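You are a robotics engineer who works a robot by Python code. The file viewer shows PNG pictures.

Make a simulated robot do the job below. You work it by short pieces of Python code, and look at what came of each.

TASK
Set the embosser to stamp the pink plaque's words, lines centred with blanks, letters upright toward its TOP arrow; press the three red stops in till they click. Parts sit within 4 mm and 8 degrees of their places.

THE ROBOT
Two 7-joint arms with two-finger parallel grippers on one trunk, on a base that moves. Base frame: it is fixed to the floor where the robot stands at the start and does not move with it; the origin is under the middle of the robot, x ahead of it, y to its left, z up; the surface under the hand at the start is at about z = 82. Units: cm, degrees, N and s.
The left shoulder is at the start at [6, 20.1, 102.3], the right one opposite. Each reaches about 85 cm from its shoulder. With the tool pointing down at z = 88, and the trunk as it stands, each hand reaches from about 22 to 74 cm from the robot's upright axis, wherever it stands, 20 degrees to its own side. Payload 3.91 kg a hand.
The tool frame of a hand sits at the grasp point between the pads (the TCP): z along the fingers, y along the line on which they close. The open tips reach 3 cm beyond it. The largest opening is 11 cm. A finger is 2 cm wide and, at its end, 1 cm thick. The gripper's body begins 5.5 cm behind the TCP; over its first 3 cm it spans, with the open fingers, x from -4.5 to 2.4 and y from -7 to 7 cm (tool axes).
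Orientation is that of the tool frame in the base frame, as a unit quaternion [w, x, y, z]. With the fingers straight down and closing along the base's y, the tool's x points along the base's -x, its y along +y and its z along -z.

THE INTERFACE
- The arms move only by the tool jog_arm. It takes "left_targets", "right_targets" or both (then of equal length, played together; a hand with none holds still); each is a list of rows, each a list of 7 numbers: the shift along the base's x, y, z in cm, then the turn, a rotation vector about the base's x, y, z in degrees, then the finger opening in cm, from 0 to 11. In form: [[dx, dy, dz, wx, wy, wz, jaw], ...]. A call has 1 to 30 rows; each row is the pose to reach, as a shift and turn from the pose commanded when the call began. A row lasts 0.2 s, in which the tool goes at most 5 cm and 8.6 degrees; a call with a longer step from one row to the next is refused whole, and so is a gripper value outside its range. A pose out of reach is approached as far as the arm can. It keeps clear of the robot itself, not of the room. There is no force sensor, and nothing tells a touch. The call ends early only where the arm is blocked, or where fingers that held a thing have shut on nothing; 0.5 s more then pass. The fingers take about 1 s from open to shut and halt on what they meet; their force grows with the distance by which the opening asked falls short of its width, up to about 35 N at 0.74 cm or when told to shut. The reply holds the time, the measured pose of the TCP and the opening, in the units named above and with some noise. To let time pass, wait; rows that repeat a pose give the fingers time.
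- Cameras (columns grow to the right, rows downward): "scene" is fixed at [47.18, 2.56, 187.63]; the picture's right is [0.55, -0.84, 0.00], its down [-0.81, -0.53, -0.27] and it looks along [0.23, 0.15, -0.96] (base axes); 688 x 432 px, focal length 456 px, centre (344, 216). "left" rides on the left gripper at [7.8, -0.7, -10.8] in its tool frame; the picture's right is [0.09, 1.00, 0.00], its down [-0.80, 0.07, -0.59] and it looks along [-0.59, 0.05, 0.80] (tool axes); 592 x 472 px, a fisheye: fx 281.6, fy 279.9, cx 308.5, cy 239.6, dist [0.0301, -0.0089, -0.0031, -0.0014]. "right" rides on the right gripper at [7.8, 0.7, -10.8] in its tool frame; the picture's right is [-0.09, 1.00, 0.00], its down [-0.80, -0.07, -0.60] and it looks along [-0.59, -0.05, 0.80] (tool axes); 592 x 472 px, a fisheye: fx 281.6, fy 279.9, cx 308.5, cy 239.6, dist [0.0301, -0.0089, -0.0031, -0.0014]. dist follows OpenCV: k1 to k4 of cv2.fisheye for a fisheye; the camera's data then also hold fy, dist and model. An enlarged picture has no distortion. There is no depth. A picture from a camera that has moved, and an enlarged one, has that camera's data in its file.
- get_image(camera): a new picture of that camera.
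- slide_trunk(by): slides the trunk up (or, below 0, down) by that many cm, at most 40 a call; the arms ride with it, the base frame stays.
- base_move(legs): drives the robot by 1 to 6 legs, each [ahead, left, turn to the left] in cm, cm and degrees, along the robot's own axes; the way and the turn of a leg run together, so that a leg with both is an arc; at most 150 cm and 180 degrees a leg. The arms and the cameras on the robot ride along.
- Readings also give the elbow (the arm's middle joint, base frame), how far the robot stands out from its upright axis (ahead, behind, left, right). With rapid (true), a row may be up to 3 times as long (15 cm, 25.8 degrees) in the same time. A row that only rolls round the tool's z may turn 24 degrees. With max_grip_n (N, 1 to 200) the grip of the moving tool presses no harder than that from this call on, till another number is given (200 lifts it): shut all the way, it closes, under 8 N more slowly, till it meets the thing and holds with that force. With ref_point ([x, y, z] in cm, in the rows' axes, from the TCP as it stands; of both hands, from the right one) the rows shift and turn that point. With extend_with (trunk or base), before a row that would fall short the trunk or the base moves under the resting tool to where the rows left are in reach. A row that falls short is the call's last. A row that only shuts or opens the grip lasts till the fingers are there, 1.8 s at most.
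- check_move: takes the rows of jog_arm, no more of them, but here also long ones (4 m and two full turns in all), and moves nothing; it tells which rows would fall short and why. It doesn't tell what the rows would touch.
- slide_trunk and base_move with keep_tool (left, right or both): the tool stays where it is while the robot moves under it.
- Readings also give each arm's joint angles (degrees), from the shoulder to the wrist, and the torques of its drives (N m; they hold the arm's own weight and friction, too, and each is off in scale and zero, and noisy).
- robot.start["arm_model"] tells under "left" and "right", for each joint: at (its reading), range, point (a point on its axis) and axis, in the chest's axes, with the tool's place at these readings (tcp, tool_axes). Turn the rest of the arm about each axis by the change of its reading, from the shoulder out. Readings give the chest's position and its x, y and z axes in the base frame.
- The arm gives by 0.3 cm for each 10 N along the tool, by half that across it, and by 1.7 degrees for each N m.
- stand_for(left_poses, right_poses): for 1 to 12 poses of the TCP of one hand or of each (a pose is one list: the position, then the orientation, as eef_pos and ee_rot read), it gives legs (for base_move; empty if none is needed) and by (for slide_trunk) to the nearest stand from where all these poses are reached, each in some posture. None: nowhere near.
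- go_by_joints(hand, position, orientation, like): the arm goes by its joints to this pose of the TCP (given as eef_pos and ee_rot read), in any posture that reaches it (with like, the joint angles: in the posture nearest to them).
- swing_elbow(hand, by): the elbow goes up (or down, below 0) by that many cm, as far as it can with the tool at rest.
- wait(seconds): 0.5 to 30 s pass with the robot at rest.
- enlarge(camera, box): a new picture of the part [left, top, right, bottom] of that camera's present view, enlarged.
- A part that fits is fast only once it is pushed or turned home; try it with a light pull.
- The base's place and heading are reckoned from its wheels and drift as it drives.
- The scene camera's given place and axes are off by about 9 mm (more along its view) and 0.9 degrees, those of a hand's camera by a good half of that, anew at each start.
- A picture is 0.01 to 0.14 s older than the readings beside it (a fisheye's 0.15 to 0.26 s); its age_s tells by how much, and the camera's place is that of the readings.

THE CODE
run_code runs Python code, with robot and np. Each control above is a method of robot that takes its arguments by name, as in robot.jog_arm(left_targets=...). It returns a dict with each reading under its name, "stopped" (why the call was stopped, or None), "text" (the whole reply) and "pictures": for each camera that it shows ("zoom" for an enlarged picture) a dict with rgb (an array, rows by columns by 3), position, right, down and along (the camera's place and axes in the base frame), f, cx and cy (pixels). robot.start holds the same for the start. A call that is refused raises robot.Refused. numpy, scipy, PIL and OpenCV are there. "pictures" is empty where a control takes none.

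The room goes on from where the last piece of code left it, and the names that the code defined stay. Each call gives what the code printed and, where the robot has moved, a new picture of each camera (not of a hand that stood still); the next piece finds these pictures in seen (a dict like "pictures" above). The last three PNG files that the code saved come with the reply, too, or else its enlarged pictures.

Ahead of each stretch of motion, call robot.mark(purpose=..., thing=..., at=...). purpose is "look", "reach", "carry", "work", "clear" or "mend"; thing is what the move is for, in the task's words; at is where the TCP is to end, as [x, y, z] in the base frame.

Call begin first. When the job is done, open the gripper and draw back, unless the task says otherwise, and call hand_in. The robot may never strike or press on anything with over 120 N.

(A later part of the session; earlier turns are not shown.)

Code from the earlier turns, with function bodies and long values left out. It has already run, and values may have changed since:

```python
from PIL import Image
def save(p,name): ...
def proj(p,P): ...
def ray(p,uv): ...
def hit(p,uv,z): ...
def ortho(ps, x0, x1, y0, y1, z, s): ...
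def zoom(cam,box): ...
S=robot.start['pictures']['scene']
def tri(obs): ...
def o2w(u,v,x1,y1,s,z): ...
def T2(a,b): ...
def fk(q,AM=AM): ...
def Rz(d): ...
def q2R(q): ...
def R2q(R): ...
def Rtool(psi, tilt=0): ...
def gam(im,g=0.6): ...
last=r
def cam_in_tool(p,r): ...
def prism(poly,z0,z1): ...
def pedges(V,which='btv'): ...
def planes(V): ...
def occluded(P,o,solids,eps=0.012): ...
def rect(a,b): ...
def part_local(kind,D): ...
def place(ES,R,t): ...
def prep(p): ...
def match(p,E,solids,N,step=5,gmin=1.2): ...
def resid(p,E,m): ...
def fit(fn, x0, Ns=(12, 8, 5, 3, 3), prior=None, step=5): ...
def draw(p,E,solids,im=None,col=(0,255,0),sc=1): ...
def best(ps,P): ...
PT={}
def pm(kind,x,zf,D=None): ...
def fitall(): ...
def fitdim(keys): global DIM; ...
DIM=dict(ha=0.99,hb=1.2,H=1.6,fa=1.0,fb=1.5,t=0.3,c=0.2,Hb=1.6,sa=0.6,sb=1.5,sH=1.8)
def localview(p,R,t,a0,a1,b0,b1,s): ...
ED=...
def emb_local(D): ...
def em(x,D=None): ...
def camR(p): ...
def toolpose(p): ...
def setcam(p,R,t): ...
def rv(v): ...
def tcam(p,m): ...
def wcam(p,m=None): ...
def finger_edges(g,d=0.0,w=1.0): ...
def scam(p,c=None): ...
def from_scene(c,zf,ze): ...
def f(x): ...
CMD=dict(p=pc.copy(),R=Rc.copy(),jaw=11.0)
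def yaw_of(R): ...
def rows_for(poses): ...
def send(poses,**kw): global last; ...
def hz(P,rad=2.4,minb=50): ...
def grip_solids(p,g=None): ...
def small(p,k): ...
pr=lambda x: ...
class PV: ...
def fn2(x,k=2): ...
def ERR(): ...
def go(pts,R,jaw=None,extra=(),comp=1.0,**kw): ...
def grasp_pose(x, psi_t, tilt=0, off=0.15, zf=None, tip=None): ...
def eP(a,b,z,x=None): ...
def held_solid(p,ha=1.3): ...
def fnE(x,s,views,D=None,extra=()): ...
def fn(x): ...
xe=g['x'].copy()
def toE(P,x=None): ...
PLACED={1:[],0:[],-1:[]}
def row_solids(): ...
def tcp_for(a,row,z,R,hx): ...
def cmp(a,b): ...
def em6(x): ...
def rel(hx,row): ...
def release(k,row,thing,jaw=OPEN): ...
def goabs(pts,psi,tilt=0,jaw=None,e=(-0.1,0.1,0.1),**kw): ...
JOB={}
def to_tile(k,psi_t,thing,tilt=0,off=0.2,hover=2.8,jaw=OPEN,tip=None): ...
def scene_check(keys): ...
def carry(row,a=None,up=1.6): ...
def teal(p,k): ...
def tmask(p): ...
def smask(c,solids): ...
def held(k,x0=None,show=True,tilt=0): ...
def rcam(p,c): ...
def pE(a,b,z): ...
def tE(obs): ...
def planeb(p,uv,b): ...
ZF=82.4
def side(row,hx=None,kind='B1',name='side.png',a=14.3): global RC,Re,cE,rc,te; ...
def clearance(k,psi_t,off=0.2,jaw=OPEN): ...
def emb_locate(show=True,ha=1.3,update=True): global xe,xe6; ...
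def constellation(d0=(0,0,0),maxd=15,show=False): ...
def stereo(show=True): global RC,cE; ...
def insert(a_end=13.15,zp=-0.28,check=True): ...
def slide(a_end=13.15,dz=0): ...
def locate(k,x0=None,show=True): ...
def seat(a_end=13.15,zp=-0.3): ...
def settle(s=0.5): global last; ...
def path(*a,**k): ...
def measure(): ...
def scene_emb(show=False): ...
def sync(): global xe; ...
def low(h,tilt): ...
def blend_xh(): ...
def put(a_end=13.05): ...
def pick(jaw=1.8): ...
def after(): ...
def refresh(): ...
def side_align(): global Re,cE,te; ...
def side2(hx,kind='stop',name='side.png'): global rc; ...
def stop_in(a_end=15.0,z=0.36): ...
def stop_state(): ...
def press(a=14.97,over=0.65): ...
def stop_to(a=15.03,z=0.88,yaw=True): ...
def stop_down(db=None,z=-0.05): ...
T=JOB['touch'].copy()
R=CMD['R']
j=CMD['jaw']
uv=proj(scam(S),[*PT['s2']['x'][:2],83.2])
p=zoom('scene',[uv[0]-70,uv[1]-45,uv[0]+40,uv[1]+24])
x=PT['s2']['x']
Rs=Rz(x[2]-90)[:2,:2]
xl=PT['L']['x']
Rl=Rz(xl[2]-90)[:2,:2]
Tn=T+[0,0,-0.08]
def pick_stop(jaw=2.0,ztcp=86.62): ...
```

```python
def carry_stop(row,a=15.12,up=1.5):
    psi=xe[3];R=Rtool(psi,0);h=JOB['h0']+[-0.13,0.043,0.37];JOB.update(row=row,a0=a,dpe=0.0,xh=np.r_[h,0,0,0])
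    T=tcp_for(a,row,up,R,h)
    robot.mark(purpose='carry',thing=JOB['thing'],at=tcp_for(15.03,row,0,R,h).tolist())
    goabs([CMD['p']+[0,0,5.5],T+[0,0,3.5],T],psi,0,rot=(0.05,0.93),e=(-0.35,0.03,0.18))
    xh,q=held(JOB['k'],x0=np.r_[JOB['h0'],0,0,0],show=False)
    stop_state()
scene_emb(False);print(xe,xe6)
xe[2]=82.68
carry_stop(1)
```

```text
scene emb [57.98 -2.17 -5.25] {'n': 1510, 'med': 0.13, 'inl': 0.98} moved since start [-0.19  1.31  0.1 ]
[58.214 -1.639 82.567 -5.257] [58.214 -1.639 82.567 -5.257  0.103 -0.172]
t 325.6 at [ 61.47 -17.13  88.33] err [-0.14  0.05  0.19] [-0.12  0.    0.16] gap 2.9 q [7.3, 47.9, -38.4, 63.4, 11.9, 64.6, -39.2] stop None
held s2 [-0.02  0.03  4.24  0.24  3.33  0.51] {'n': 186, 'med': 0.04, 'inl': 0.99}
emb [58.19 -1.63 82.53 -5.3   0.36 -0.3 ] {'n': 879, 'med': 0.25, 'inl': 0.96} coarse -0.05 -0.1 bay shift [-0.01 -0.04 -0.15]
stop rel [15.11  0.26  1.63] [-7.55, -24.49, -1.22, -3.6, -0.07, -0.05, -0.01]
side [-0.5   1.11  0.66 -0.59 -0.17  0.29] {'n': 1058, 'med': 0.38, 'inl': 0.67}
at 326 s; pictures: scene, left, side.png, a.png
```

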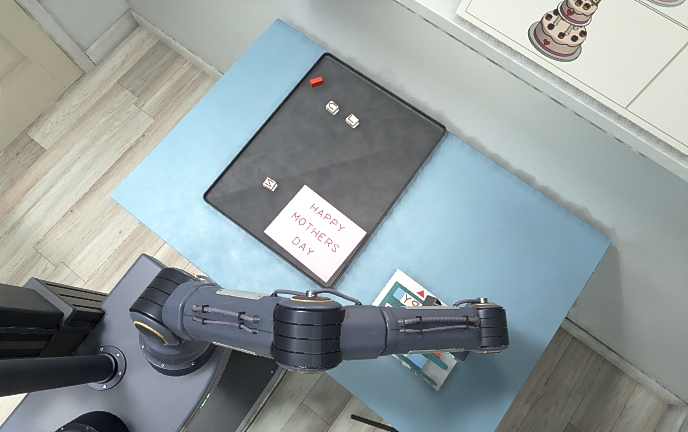

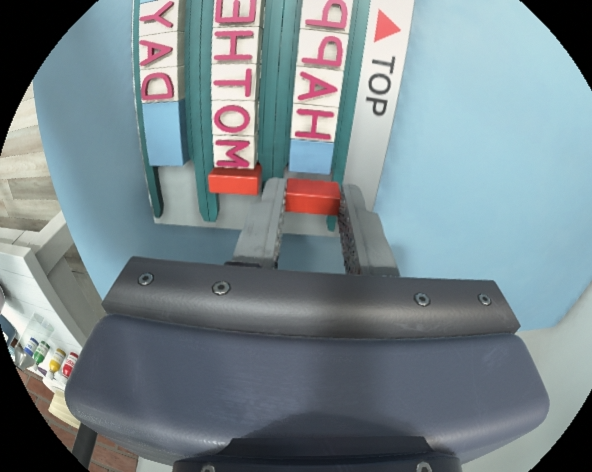

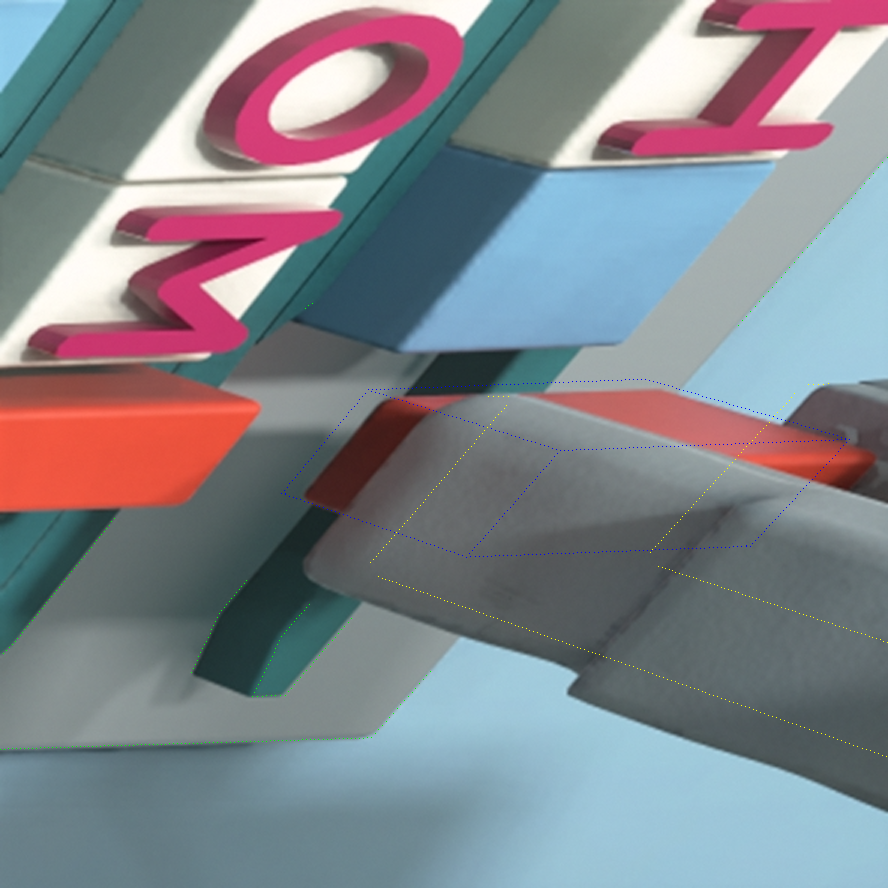

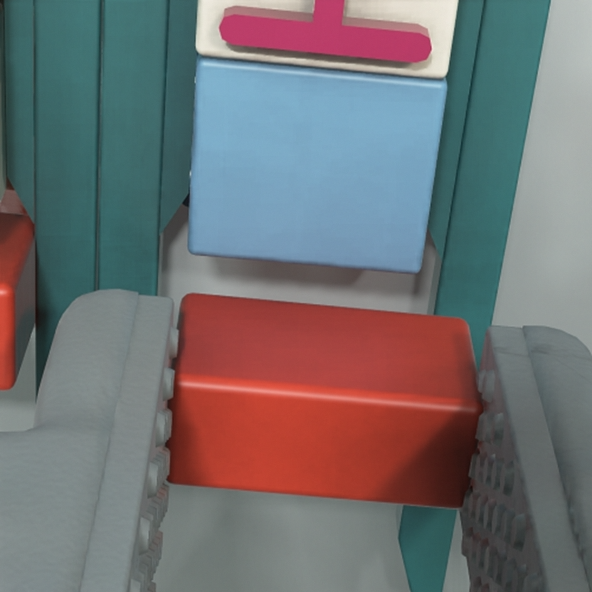

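```python
DIM['sH']=2.0
stop_to(a=15.08,z=0.92)
```

```text
dyaw -0.21
t 326.3 at [ 61.08 -16.95  87.78] err [-0.28  0.19  0.36] [0.07 0.   0.32] gap 2.9 q [7.0, 48.2, -38.3, 64.4, 12.0, 63.4, -39.0] stop None
emb [58.16 -1.53 82.61 -5.28  0.32 -0.01] {'n': 1047, 'med': 0.2, 'inl': 0.97} coarse -0.1 -0.05 bay shift [-0.1  -0.03  0.08]
stop rel [15.03 -0.12  1.01] [-6.56, -23.65, -1.12, -3.79, 0.01, -0.02, 0.01]
side [-0.5   1.19  0.73 -0.34 -0.17  0.3 ] {'n': 1066, 'med': 0.35, 'inl': 0.68}
at 326 s; pictures: scene, left, side.png, a.png
```

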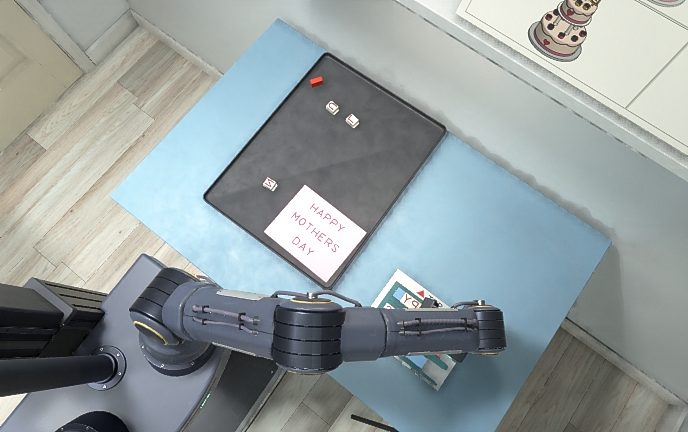

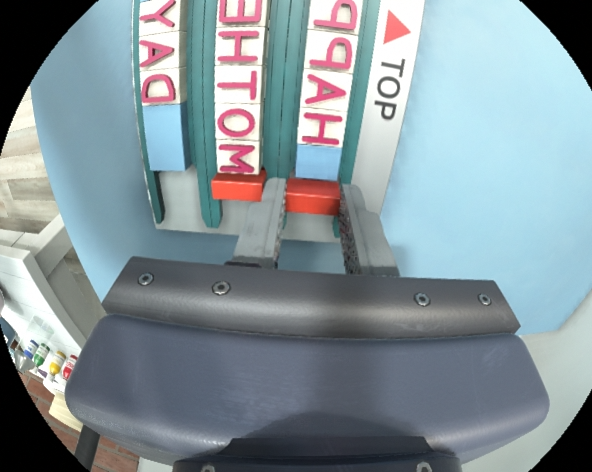

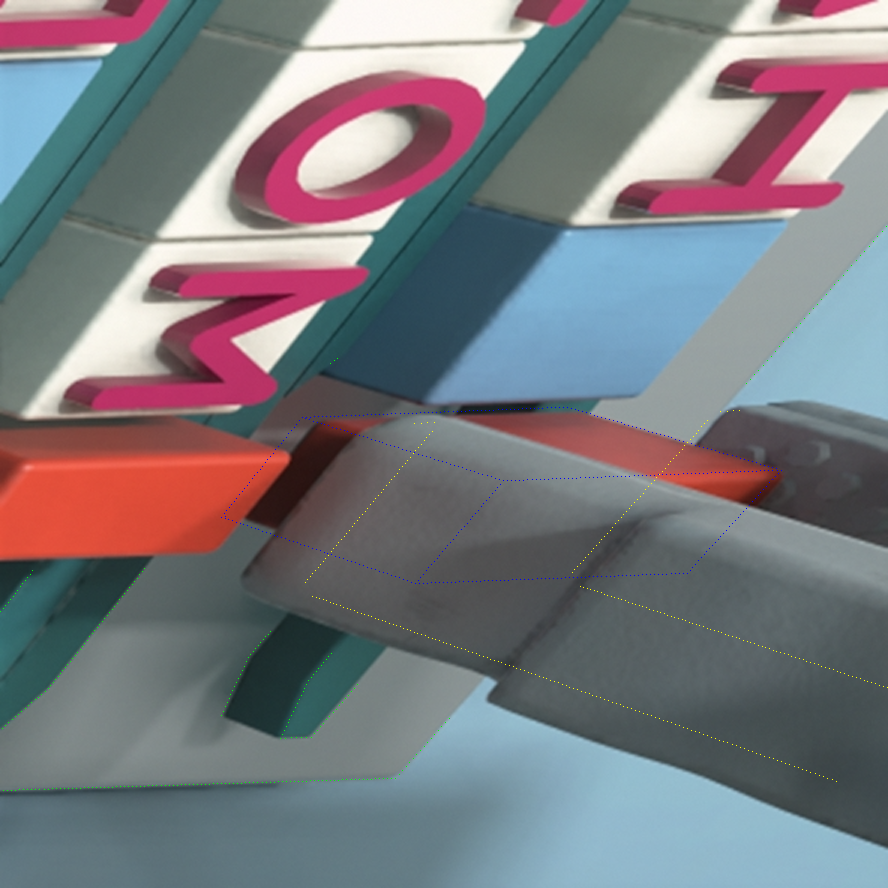

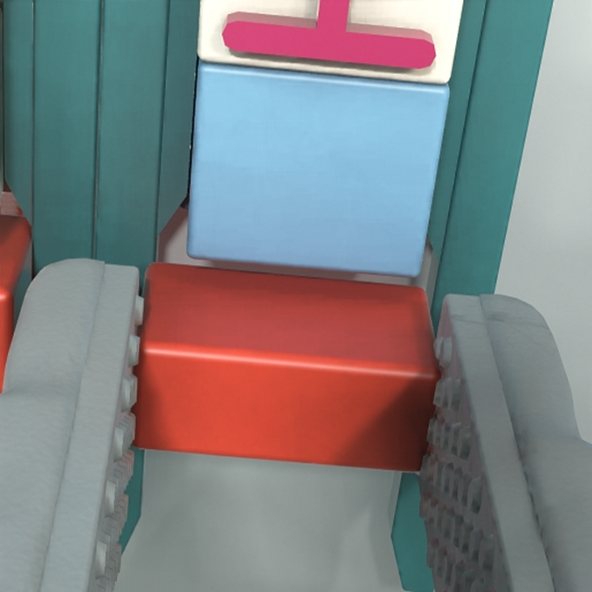

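```python
stop_down(db=0.12,z=-0.02)
```

```text
t 327.4 at [ 61.17 -16.95  86.87] err [-0.3   0.19  0.48] [-0.06  0.06  0.31] gap 2.89 q [7.7, 48.9, -37.9, 64.4, 12.2, 62.4, -39.2] stop None
emb [58.12 -1.51 82.62 -5.32  0.26 -0.08] {'n': 1042, 'med': 0.26, 'inl': 0.96} coarse -0.0 -0.05 bay shift [-0.01 -0.05  0.02]
stop rel [15.05  0.01  0.09] [-6.24, -19.0, -0.84, -2.51, 0.0, -0.12, -0.04]
side [-0.35  1.01  0.82 -0.48 -0.23  0.22] {'n': 1037, 'med': 0.35, 'inl': 0.71}
at 327 s; pictures: scene, left, side.png, a.png
```

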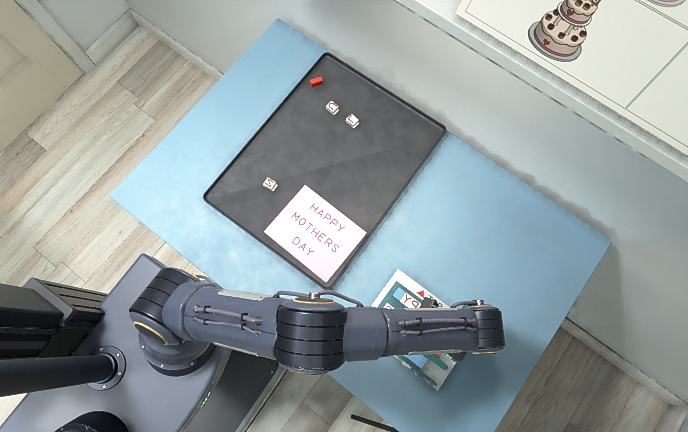

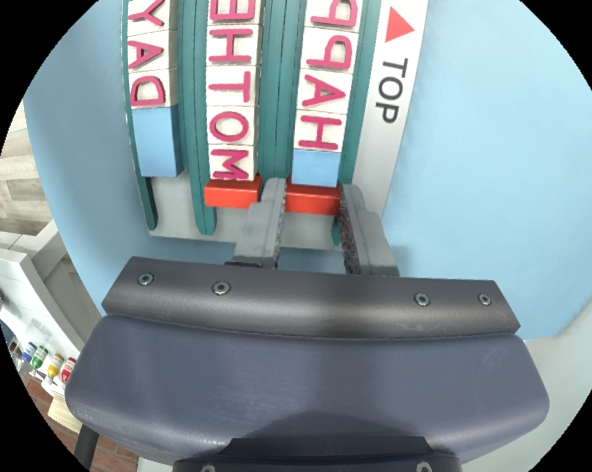

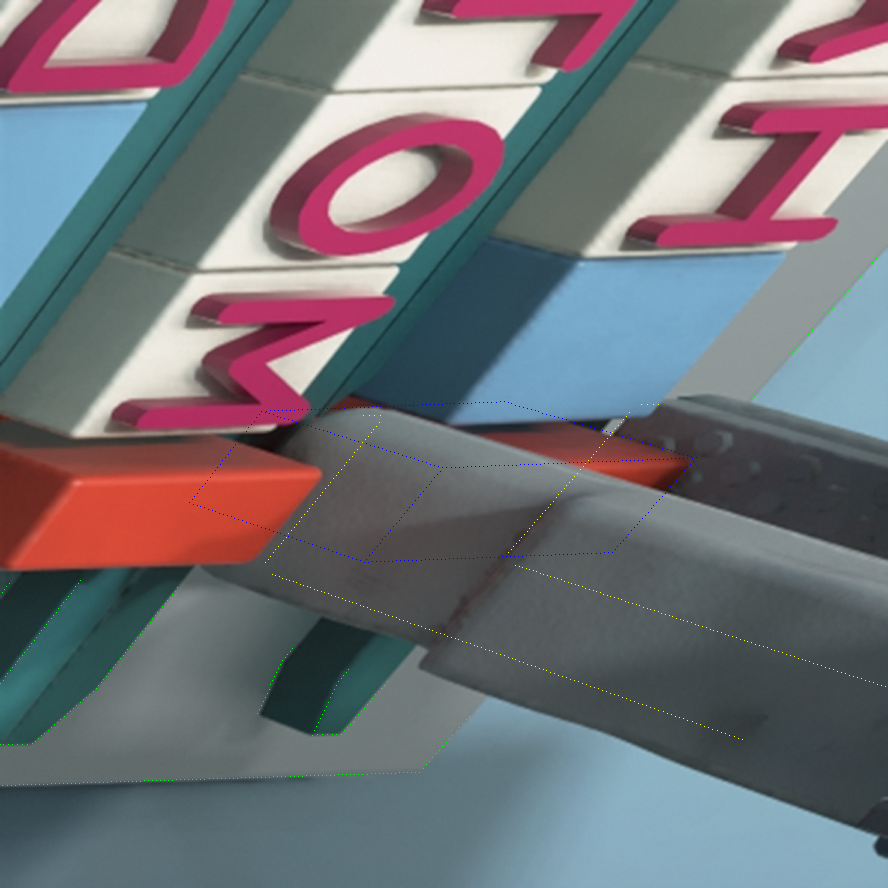

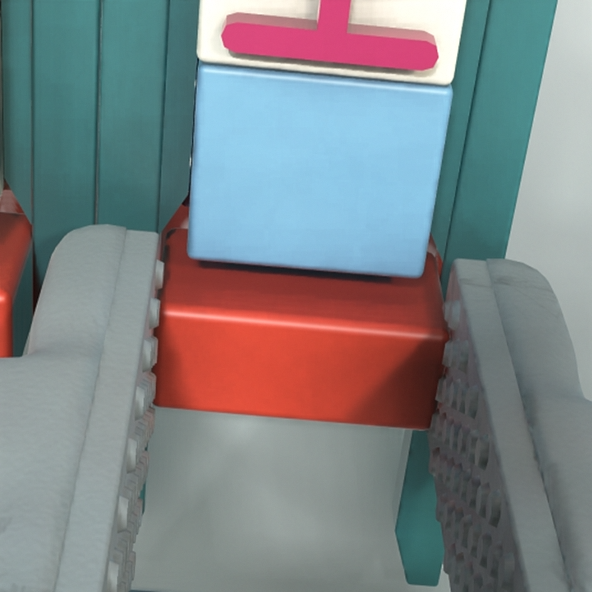

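```python
def press_pull(over=0.82,up=0.42):
    global T,R,j
    T=JOB['touch'].copy();R=CMD['R'];j=CMD['jaw']
    robot.mark(purpose='work',thing='red stop',at=(CMD['act'][1]-[0,0,0.13]).tolist())
    send([(T-[0,0,over*f],R,j) for f in (0.3,0.6,0.85,1)]);stop_state()
    save(hz(eP(14.9,JOB['row']*ED['p'],1),3),'b.png')
    send([(T+[0,0,v],R,j) for v in (-0.55,-0.1,up-0.15,up)]);stop_state()
press_pull()
```

```text
t 328.3 at [ 61.17 -16.95  86.86] err [-0.31  0.19  1.27] [-0.1  -0.02  0.31] gap 2.9 q [7.9, 49.2, -37.8, 64.0, 12.2, 62.5, -39.2] stop None
emb [58.14 -1.57 82.67 -5.33  0.14 -0.11] {'n': 1241, 'med': 0.28, 'inl': 0.86} coarse 0.05 0.0 bay shift [0.05 0.03 0.05]
stop rel [14.99 -0.01  0.04] [-2.96, -8.14, 0.57, -0.44, 0.23, -0.84, 0.03]
side [-0.48  0.95  0.86 -0.56 -0.08  0.28] {'n': 1040, 'med': 0.35, 'inl': 0.68}
t 329.3 at [ 61.34 -17.01  86.71] err [-0.14  0.13 -0.12] [0.16 0.18 0.43] gap 2.89 q [7.8, 48.9, -37.7, 64.2, 12.0, 62.7, -39.1] stop None
emb [58.19 -1.58 82.58 -4.93  0.41  0.15] {'n': 898, 'med': 0.37, 'inl': 0.95} coarse -0.05 0.15 bay shift [ 0.01  0.16 -0.1 ]
stop rel [15.04 -0.01 -0.04] [-7.7, -25.94, -1.38, -4.19, -0.03, -0.38, 0.01]
side [-0.24  0.96  0.65 -0.28 -0.39  0.66] {'n': 1055, 'med': 0.37, 'inl': 0.68}
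at 329 s; pictures: scene, b.png, side.png, a.png
```

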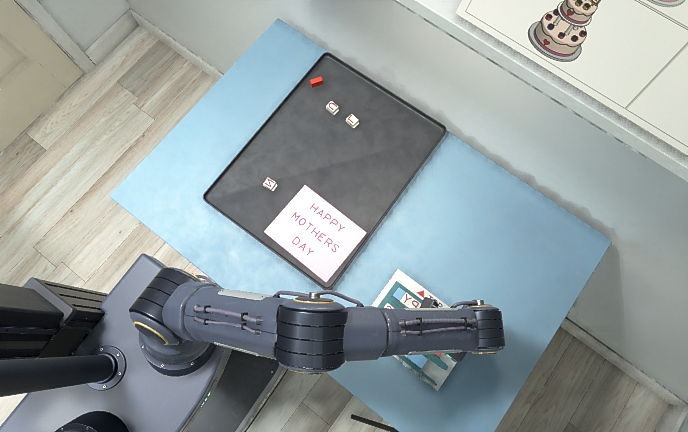

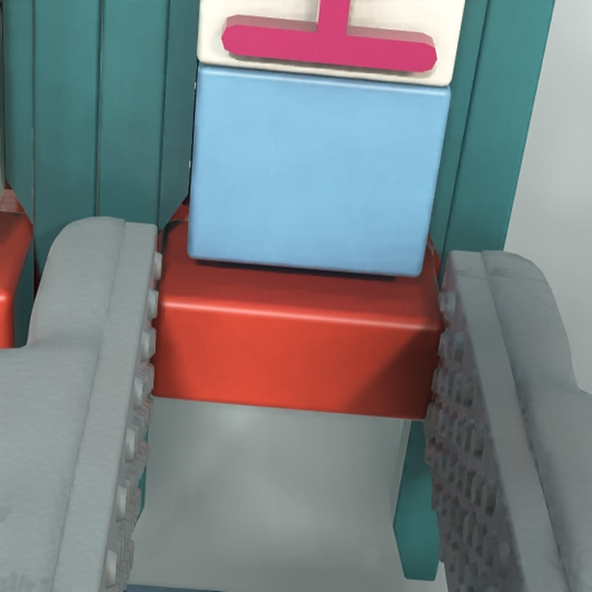

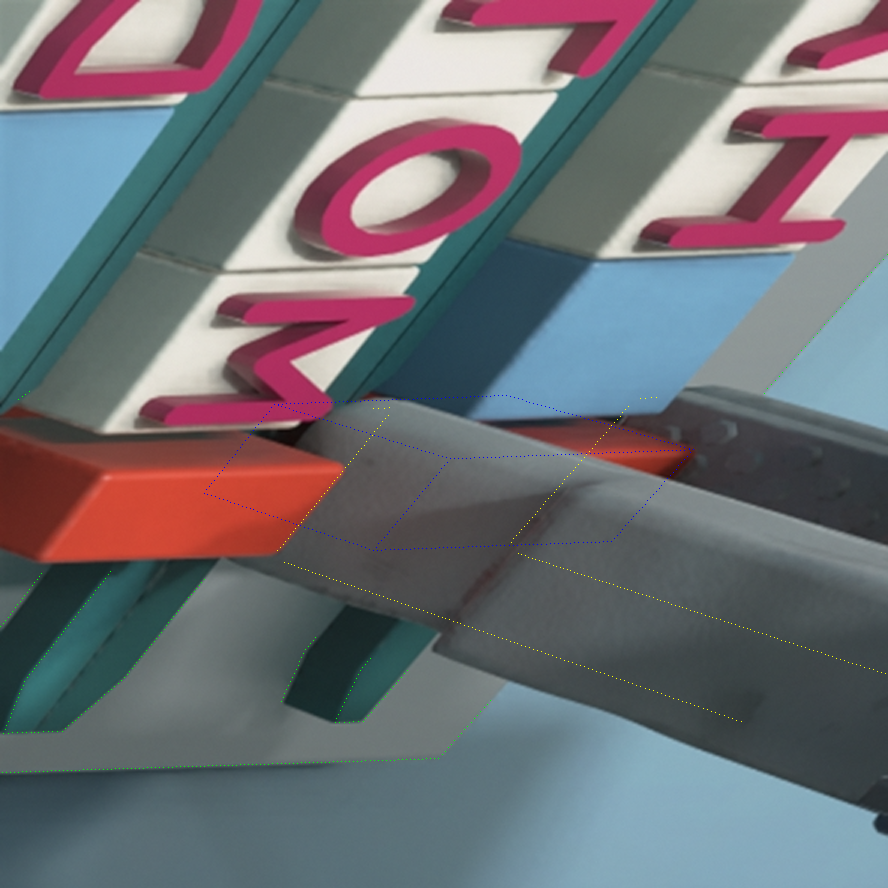

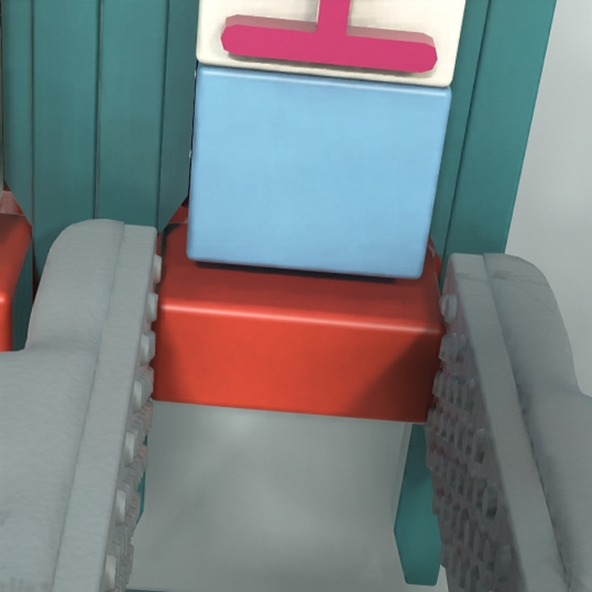

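```python
robot.mark(purpose='clear',thing='red stop',at=CMD['act'][1].tolist())
Tn=T+[0,0,0.02]
send([(Tn,R,j),(Tn,R,3.3)]);PLACED[1].append('s2')
stop_state()
```

```text
t 330.3 at [ 61.37 -17.2   86.59] err [-0.1  -0.06  0.16] [0.16 0.2  0.37] gap 3.32 q [8.1, 49.3, -37.6, 63.9, 12.1, 62.7, -39.2] stop None
emb [58.23 -1.67 82.63 -5.44  0.26 -0.03] {'n': 950, 'med': 0.26, 'inl': 0.91} coarse 0.05 -0.1 bay shift [ 0.09 -0.09  0.05]
stop rel [15.1   0.13 -0.2 ] [-6.65, -25.11, -1.63, -3.42, -0.23, -0.07, -0.01]
side [-0.22  0.93  0.68 -0.46 -0.16  0.45] {'n': 988, 'med': 0.38, 'inl': 0.66}
at 330 s; pictures: scene, left, side.png, a.png
```

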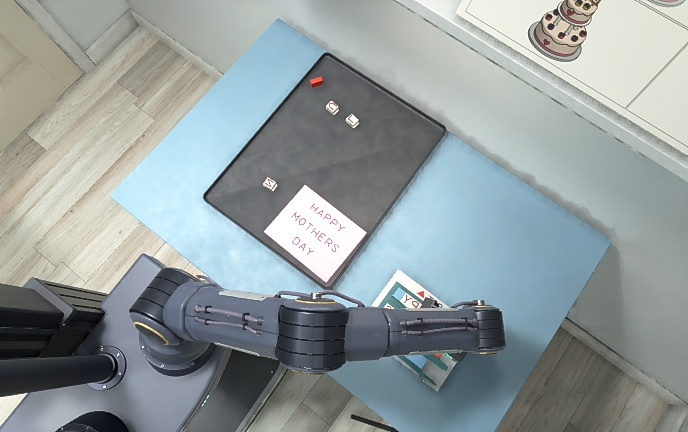

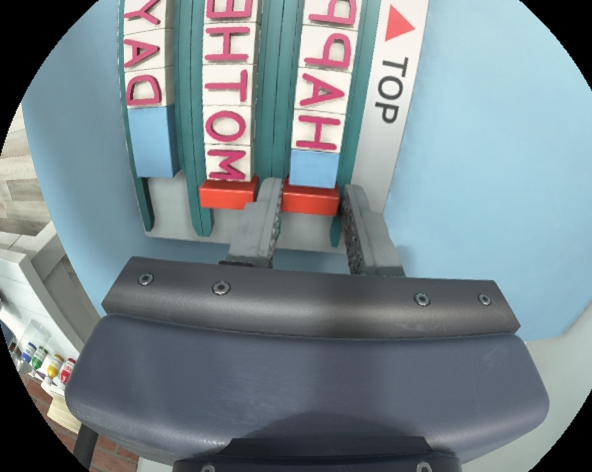

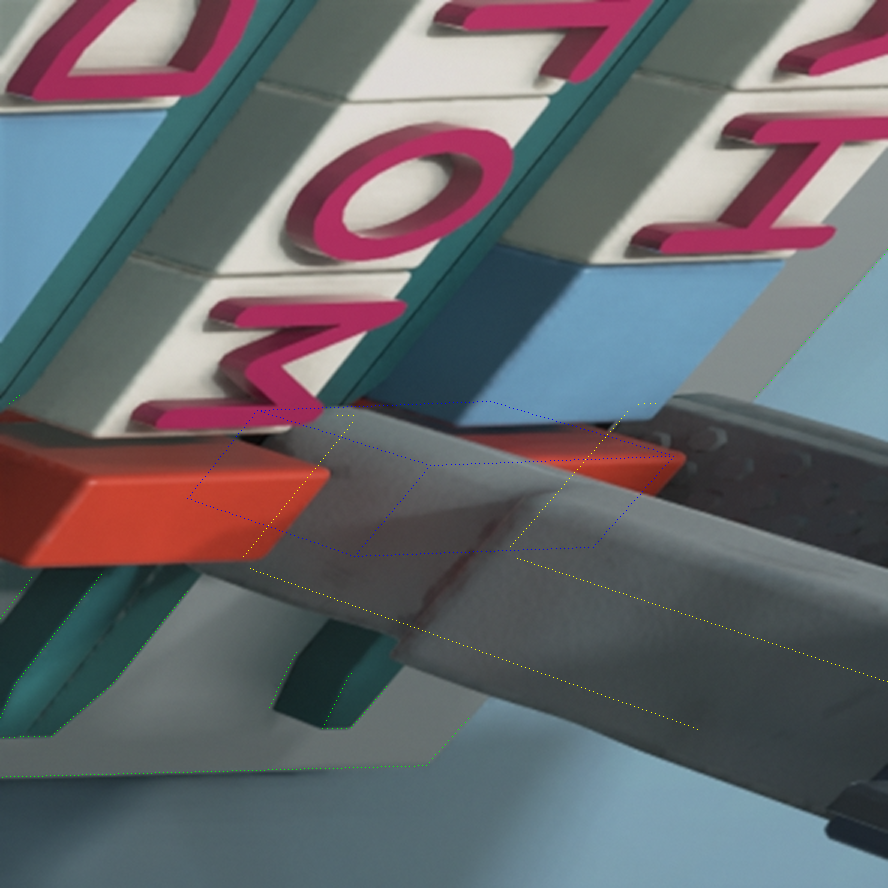

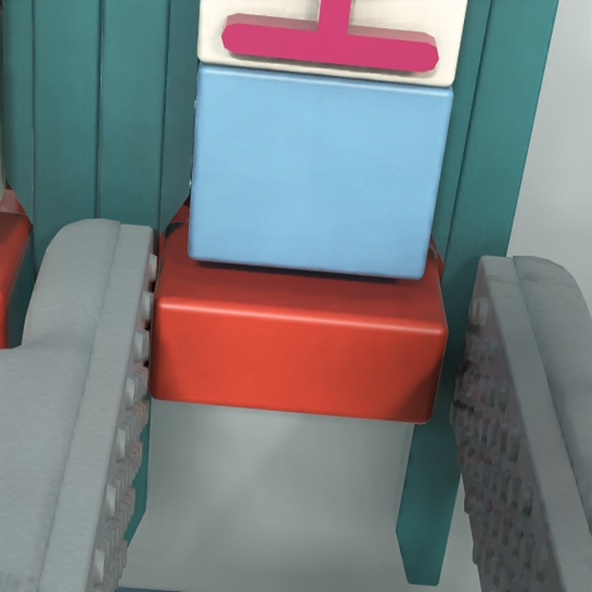

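```python
DIM['sH']=1.8
to_tile('s1',-37,'red stop',tilt=0,off=0.0,hover=2.6,jaw=4.1,tip=1.0)
```

```text
t 335.6 at [97.84 41.54 89.07] err [-0.29  0.    0.17] [-0.18  0.04  0.02] gap 4.17 q [95.7, 50.9, -27.6, 29.3, 28.3, 83.3, -143.6] stop None
s1 was [ 98.03  41.64 -37.34] is [ 98.03  41.42 -37.64  82.62] {'n': 185, 'med': 0.47, 'inl': 0.75}
at 336 s; pictures: scene, left, loc.png
```

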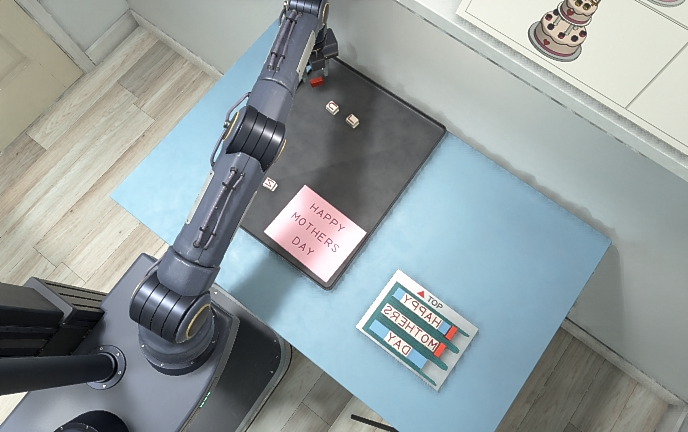

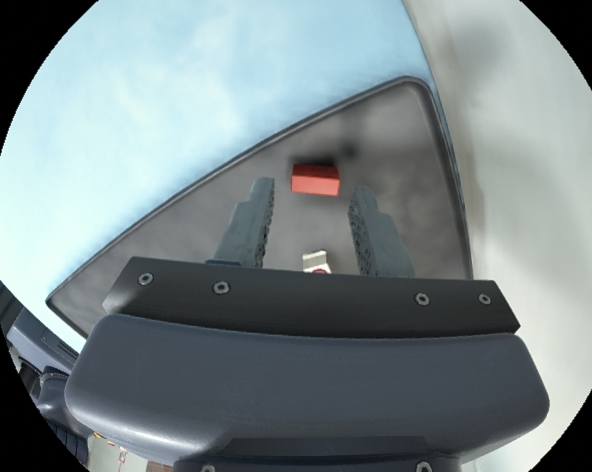

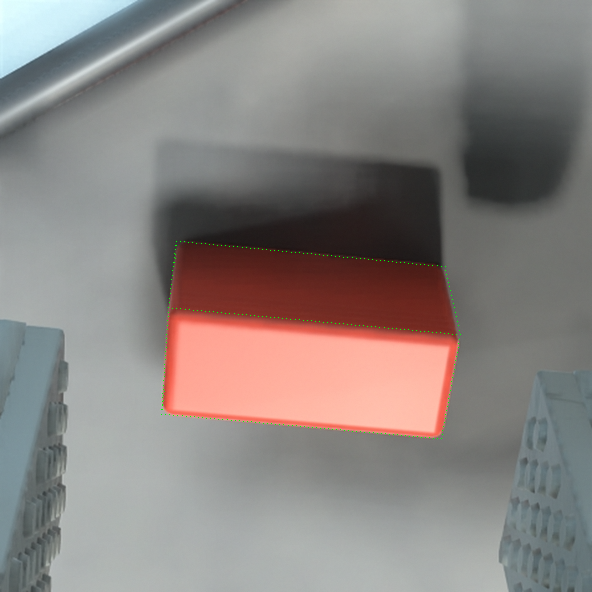

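```python
pick_stop(ztcp=86.68)
```

```text
t 337.0 at [97.97 41.41 86.5 ] err [-0.31  0.06  0.09] [-0.29  0.01  0.  ] gap 4.17 q [95.3, 52.7, -27.2, 30.2, 28.2, 80.5, -143.9] stop None
held s1 [ 0.18 -0.12  3.95  0.62  0.82  0.02] {'n': 214, 'med': 0.16, 'inl': 0.95}
t 337.8 at [98.15 41.39 86.62] err [-0.13  0.04  0.22] [-0.18  0.08 -0.02] gap 2.87 q [95.5, 53.0, -27.2, 29.6, 28.2, 80.8, -143.7] stop None
held s1 [ 0.03 -0.03  3.99 -0.17  1.08  0.48] {'n': 183, 'med': 0.11, 'inl': 0.99}
(np.float64(86.62339775081142), 86.64)
at 338 s; pictures: scene, left, held.png
```

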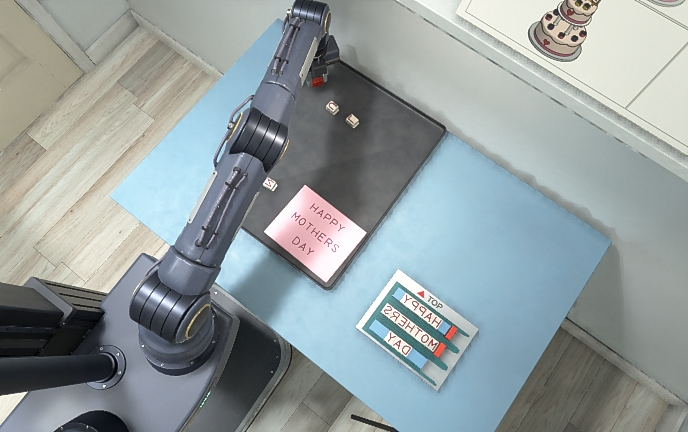

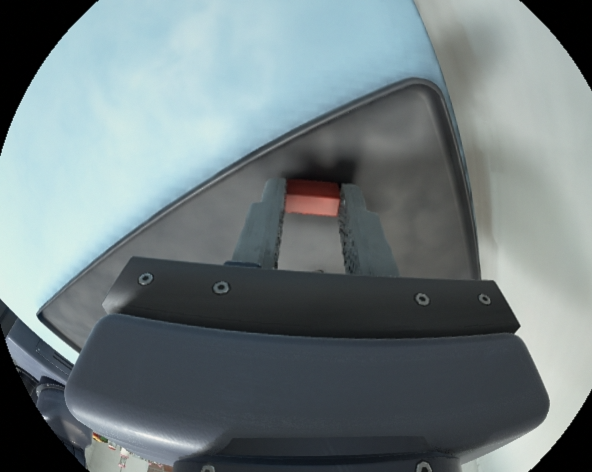

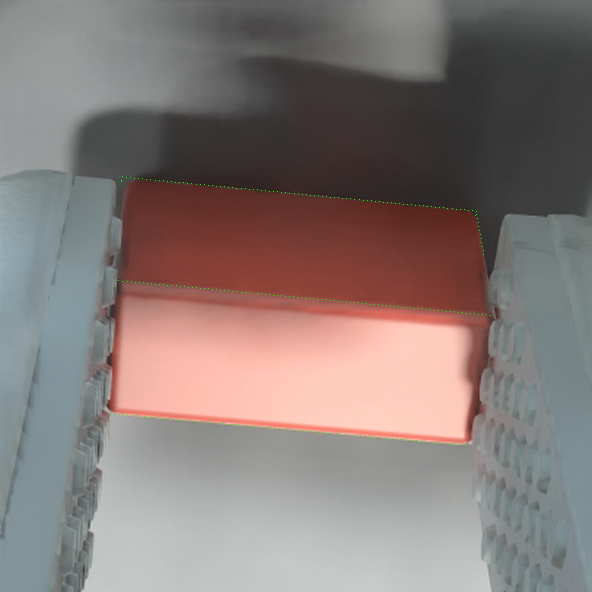

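```python
scene_emb(False)
xe[:]=[58.17,-1.6,82.64,-5.33];xe6[:4]=xe
DIM['sH']=2.0
carry_stop(-1,a=15.1,up=1.25)
```

```text
scene emb [57.95 -2.21 -5.49] {'n': 1478, 'med': 0.14, 'inl': 0.98} moved since start [-0.21  1.27 -0.15]
t 343.2 at [ 52.52 -16.06  88.17] err [-0.15  0.09  0.1 ] [-0.01  0.23  0.09] gap 2.87 q [-2.4, 42.9, -33.9, 77.3, 4.8, 57.2, -27.4] stop None
held s1 [-0.07 -0.    4.32  0.2  -0.55  0.48] {'n': 185, 'med': 0.11, 'inl': 0.99}
emb [58.39 -1.58 82.52 -5.43  0.64 -0.19] {'n': 967, 'med': 0.4, 'inl': 0.95} coarse -0.1 0.15 bay shift [-0.04  0.18 -0.12]
stop rel [15.08  0.    1.34] [-7.01, -21.4, -0.56, -3.39, -0.03, -0.03, -0.01]
side [-2.24  2.24  2.45 -0.34  1.23  0.53] {'n': 741, 'med': 0.38, 'inl': 0.96}
at 343 s; pictures: scene, left, side.png, a.png
```

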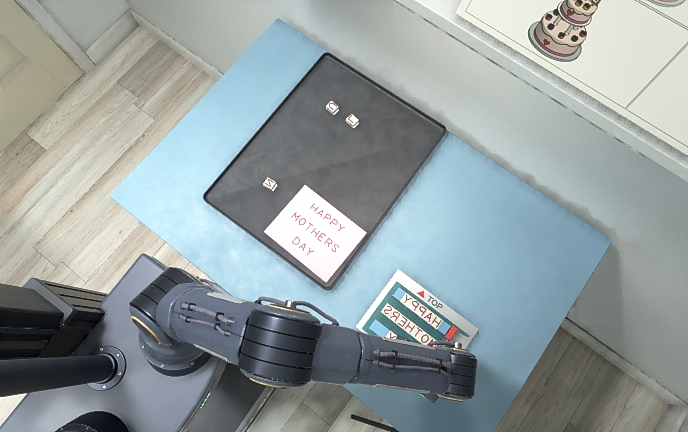

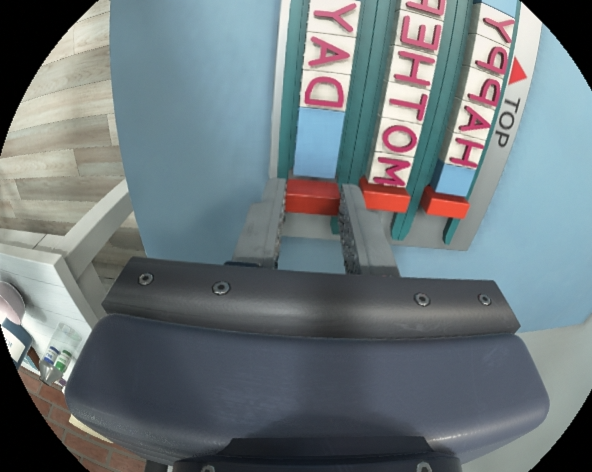

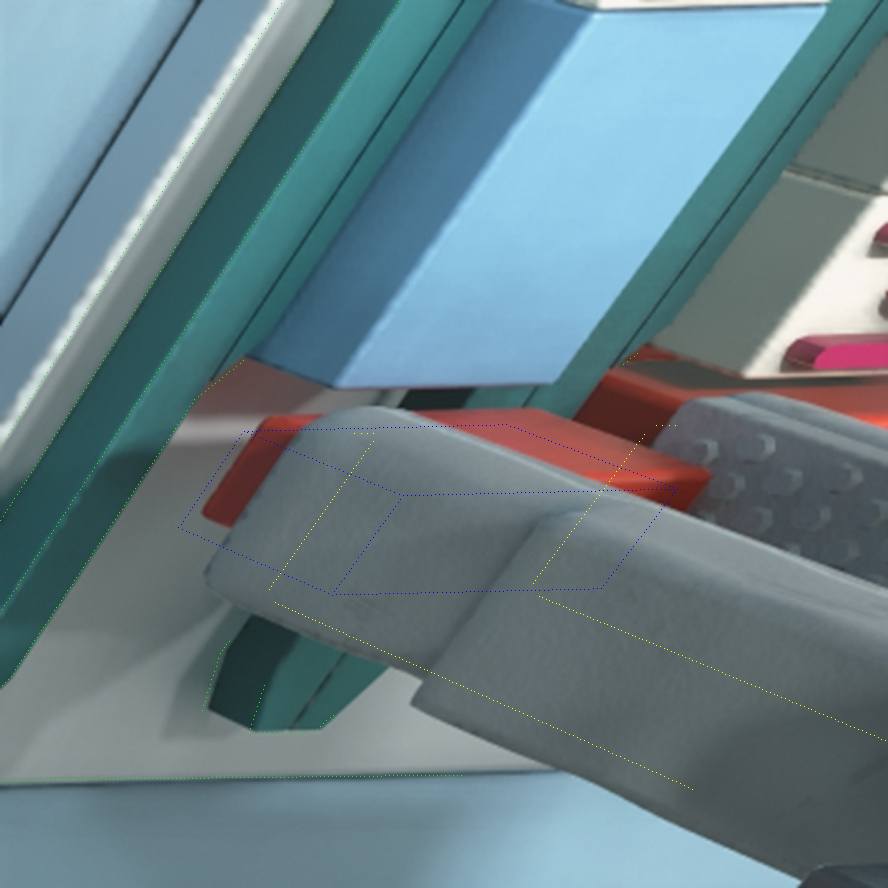

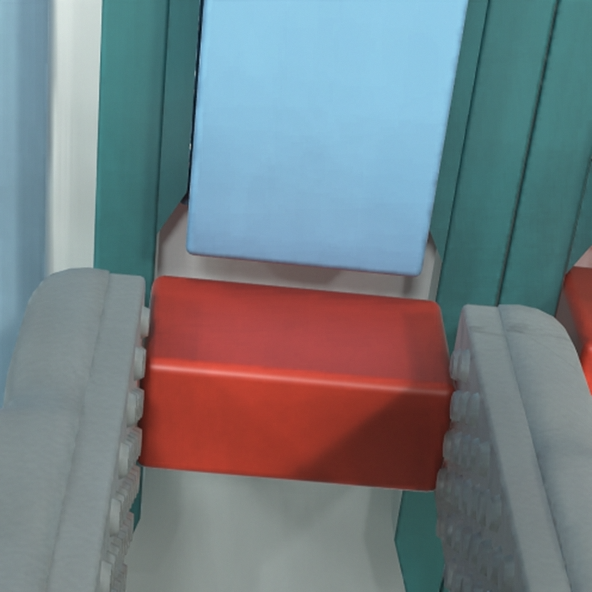

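```python
sync();stop_state()
```

```text
emb [58.38 -1.58 82.5  -5.4   0.69 -0.14] {'n': 1000, 'med': 0.42, 'inl': 0.94} coarse -0.1 0.3 bay shift [-0.03  0.32 -0.18]
stop rel [15.07  0.    1.36] [-7.01, -21.4, -0.56, -3.39, -0.03, -0.03, -0.01]
side [-2.19  2.21  2.38 -0.47  1.14  0.39] {'n': 732, 'med': 0.39, 'inl': 0.96}
at 343 s; pictures: side.png, a.png
```

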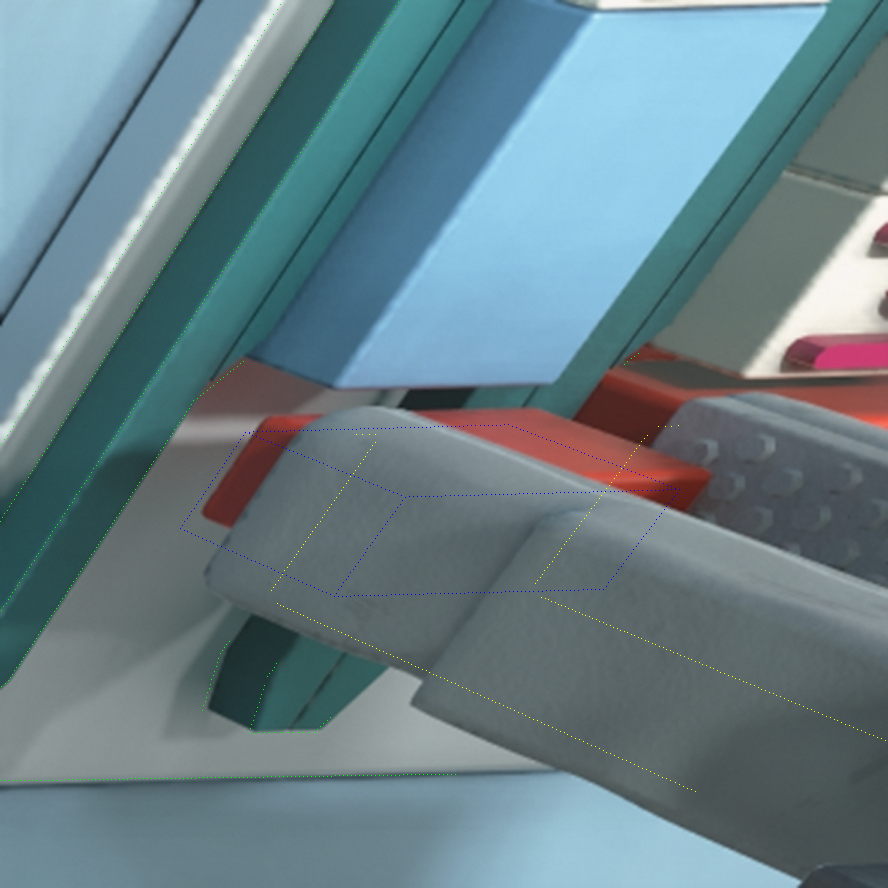

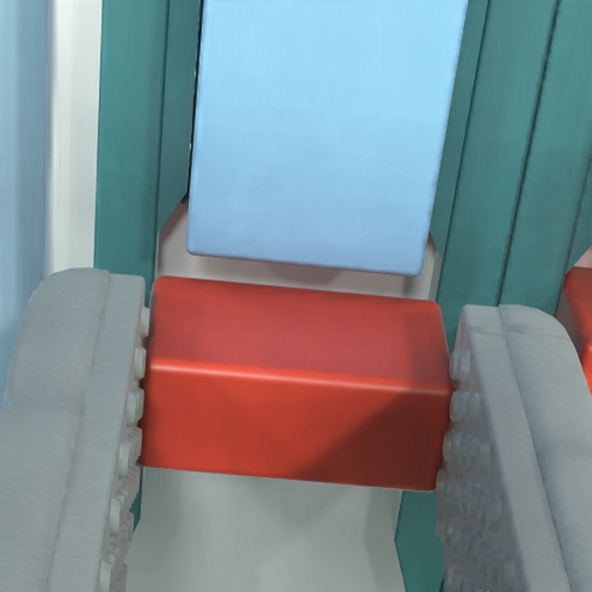

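```python
print(last['left_eef_pos'])
stop_to(a=15.09,z=0.85)
```

```text
[52.43, -15.93, 88.33]
dyaw -0.16
t 344.1 at [ 52.35 -16.13  87.7 ] err [-0.32  0.05  0.14] [0.06 0.18 0.26] gap 2.87 q [-2.1, 43.5, -33.7, 77.3, 4.9, 56.6, -27.4] stop None
emb [58.21 -1.65 82.64 -5.54  0.3  -0.28] {'n': 1576, 'med': 0.51, 'inl': 0.85} coarse 0.2 -0.2 bay shift [ 0.08 -0.2   0.14]
stop rel [15.07  0.03  0.72] [-7.16, -21.86, -0.52, -3.63, -0.03, -0.05, -0.03]
side [-0.34  0.96  0.74 -0.55 -0.19  0.36] {'n': 877, 'med': 0.56, 'inl': 0.69}
at 344 s; pictures: scene, left, side.png, a.png
```

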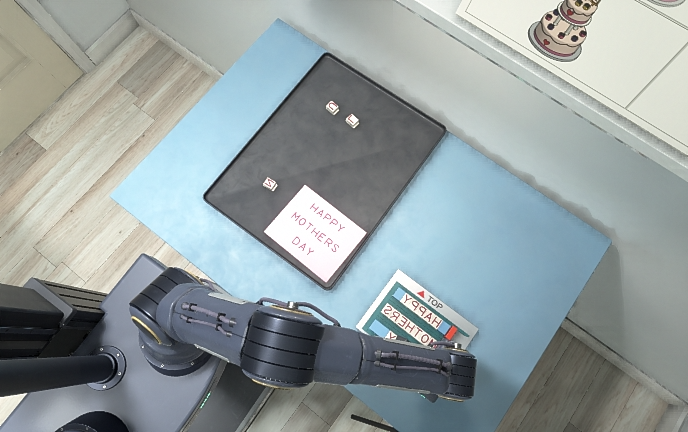

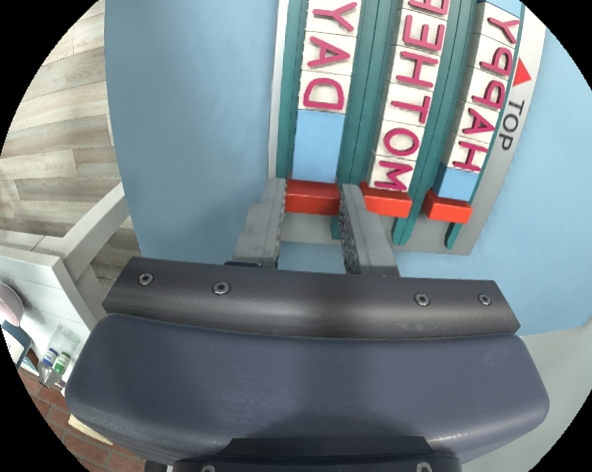

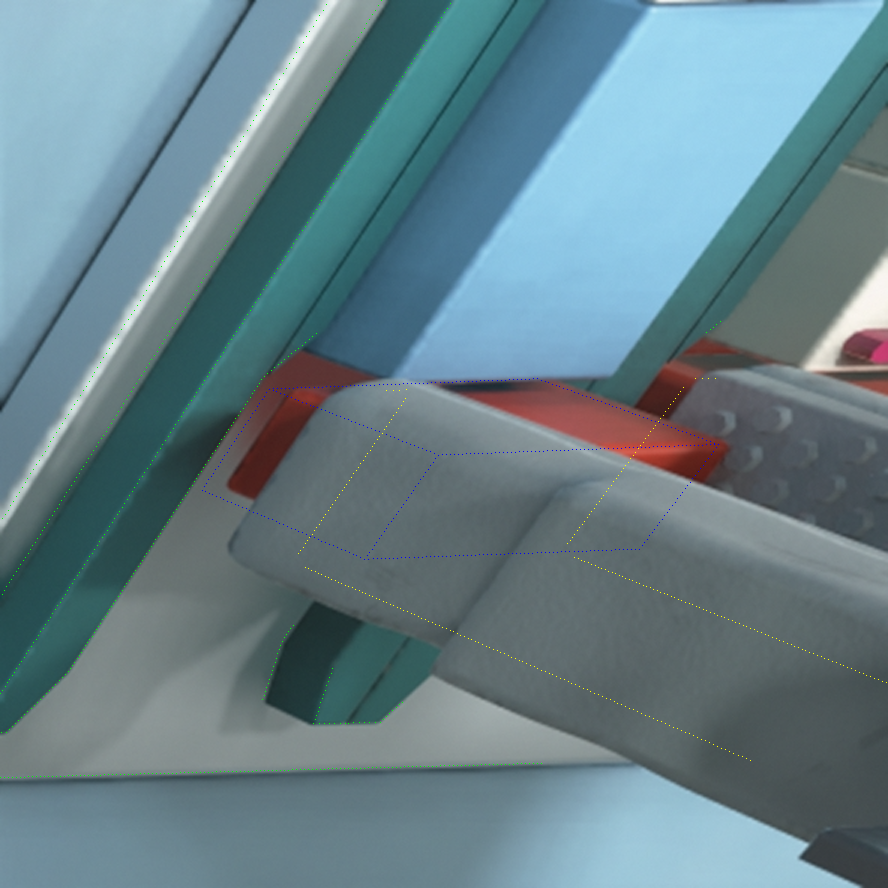

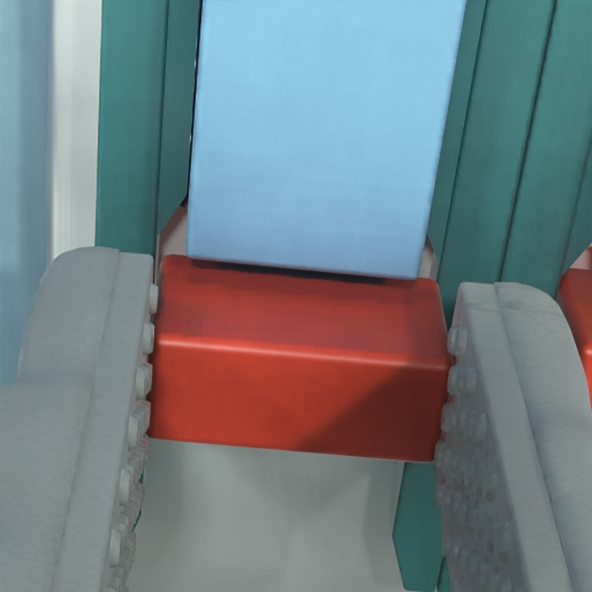

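```python
stop_down(db=-0.04,z=-0.03)
```

```text
t 345.2 at [ 52.45 -16.07  87.15] err [-0.18  0.1   0.34] [0.09 0.16 0.25] gap 2.87 q [-1.6, 44.1, -33.5, 77.4, 5.1, 55.8, -27.6] stop None
emb [58.28 -1.67 82.66 -5.36  0.6  -0.04] {'n': 852, 'med': 0.37, 'inl': 0.95} coarse -0.0 0.15 bay shift [0.01 0.12 0.02]
stop rel [14.98  0.    0.17] [-7.05, -21.52, -0.87, -3.07, -0.13, -0.03, -0.01]
side [-0.2   0.95  0.76 -0.41 -0.51  0.55] {'n': 853, 'med': 0.3, 'inl': 0.64}
at 345 s; pictures: scene, left, side.png, a.png
```

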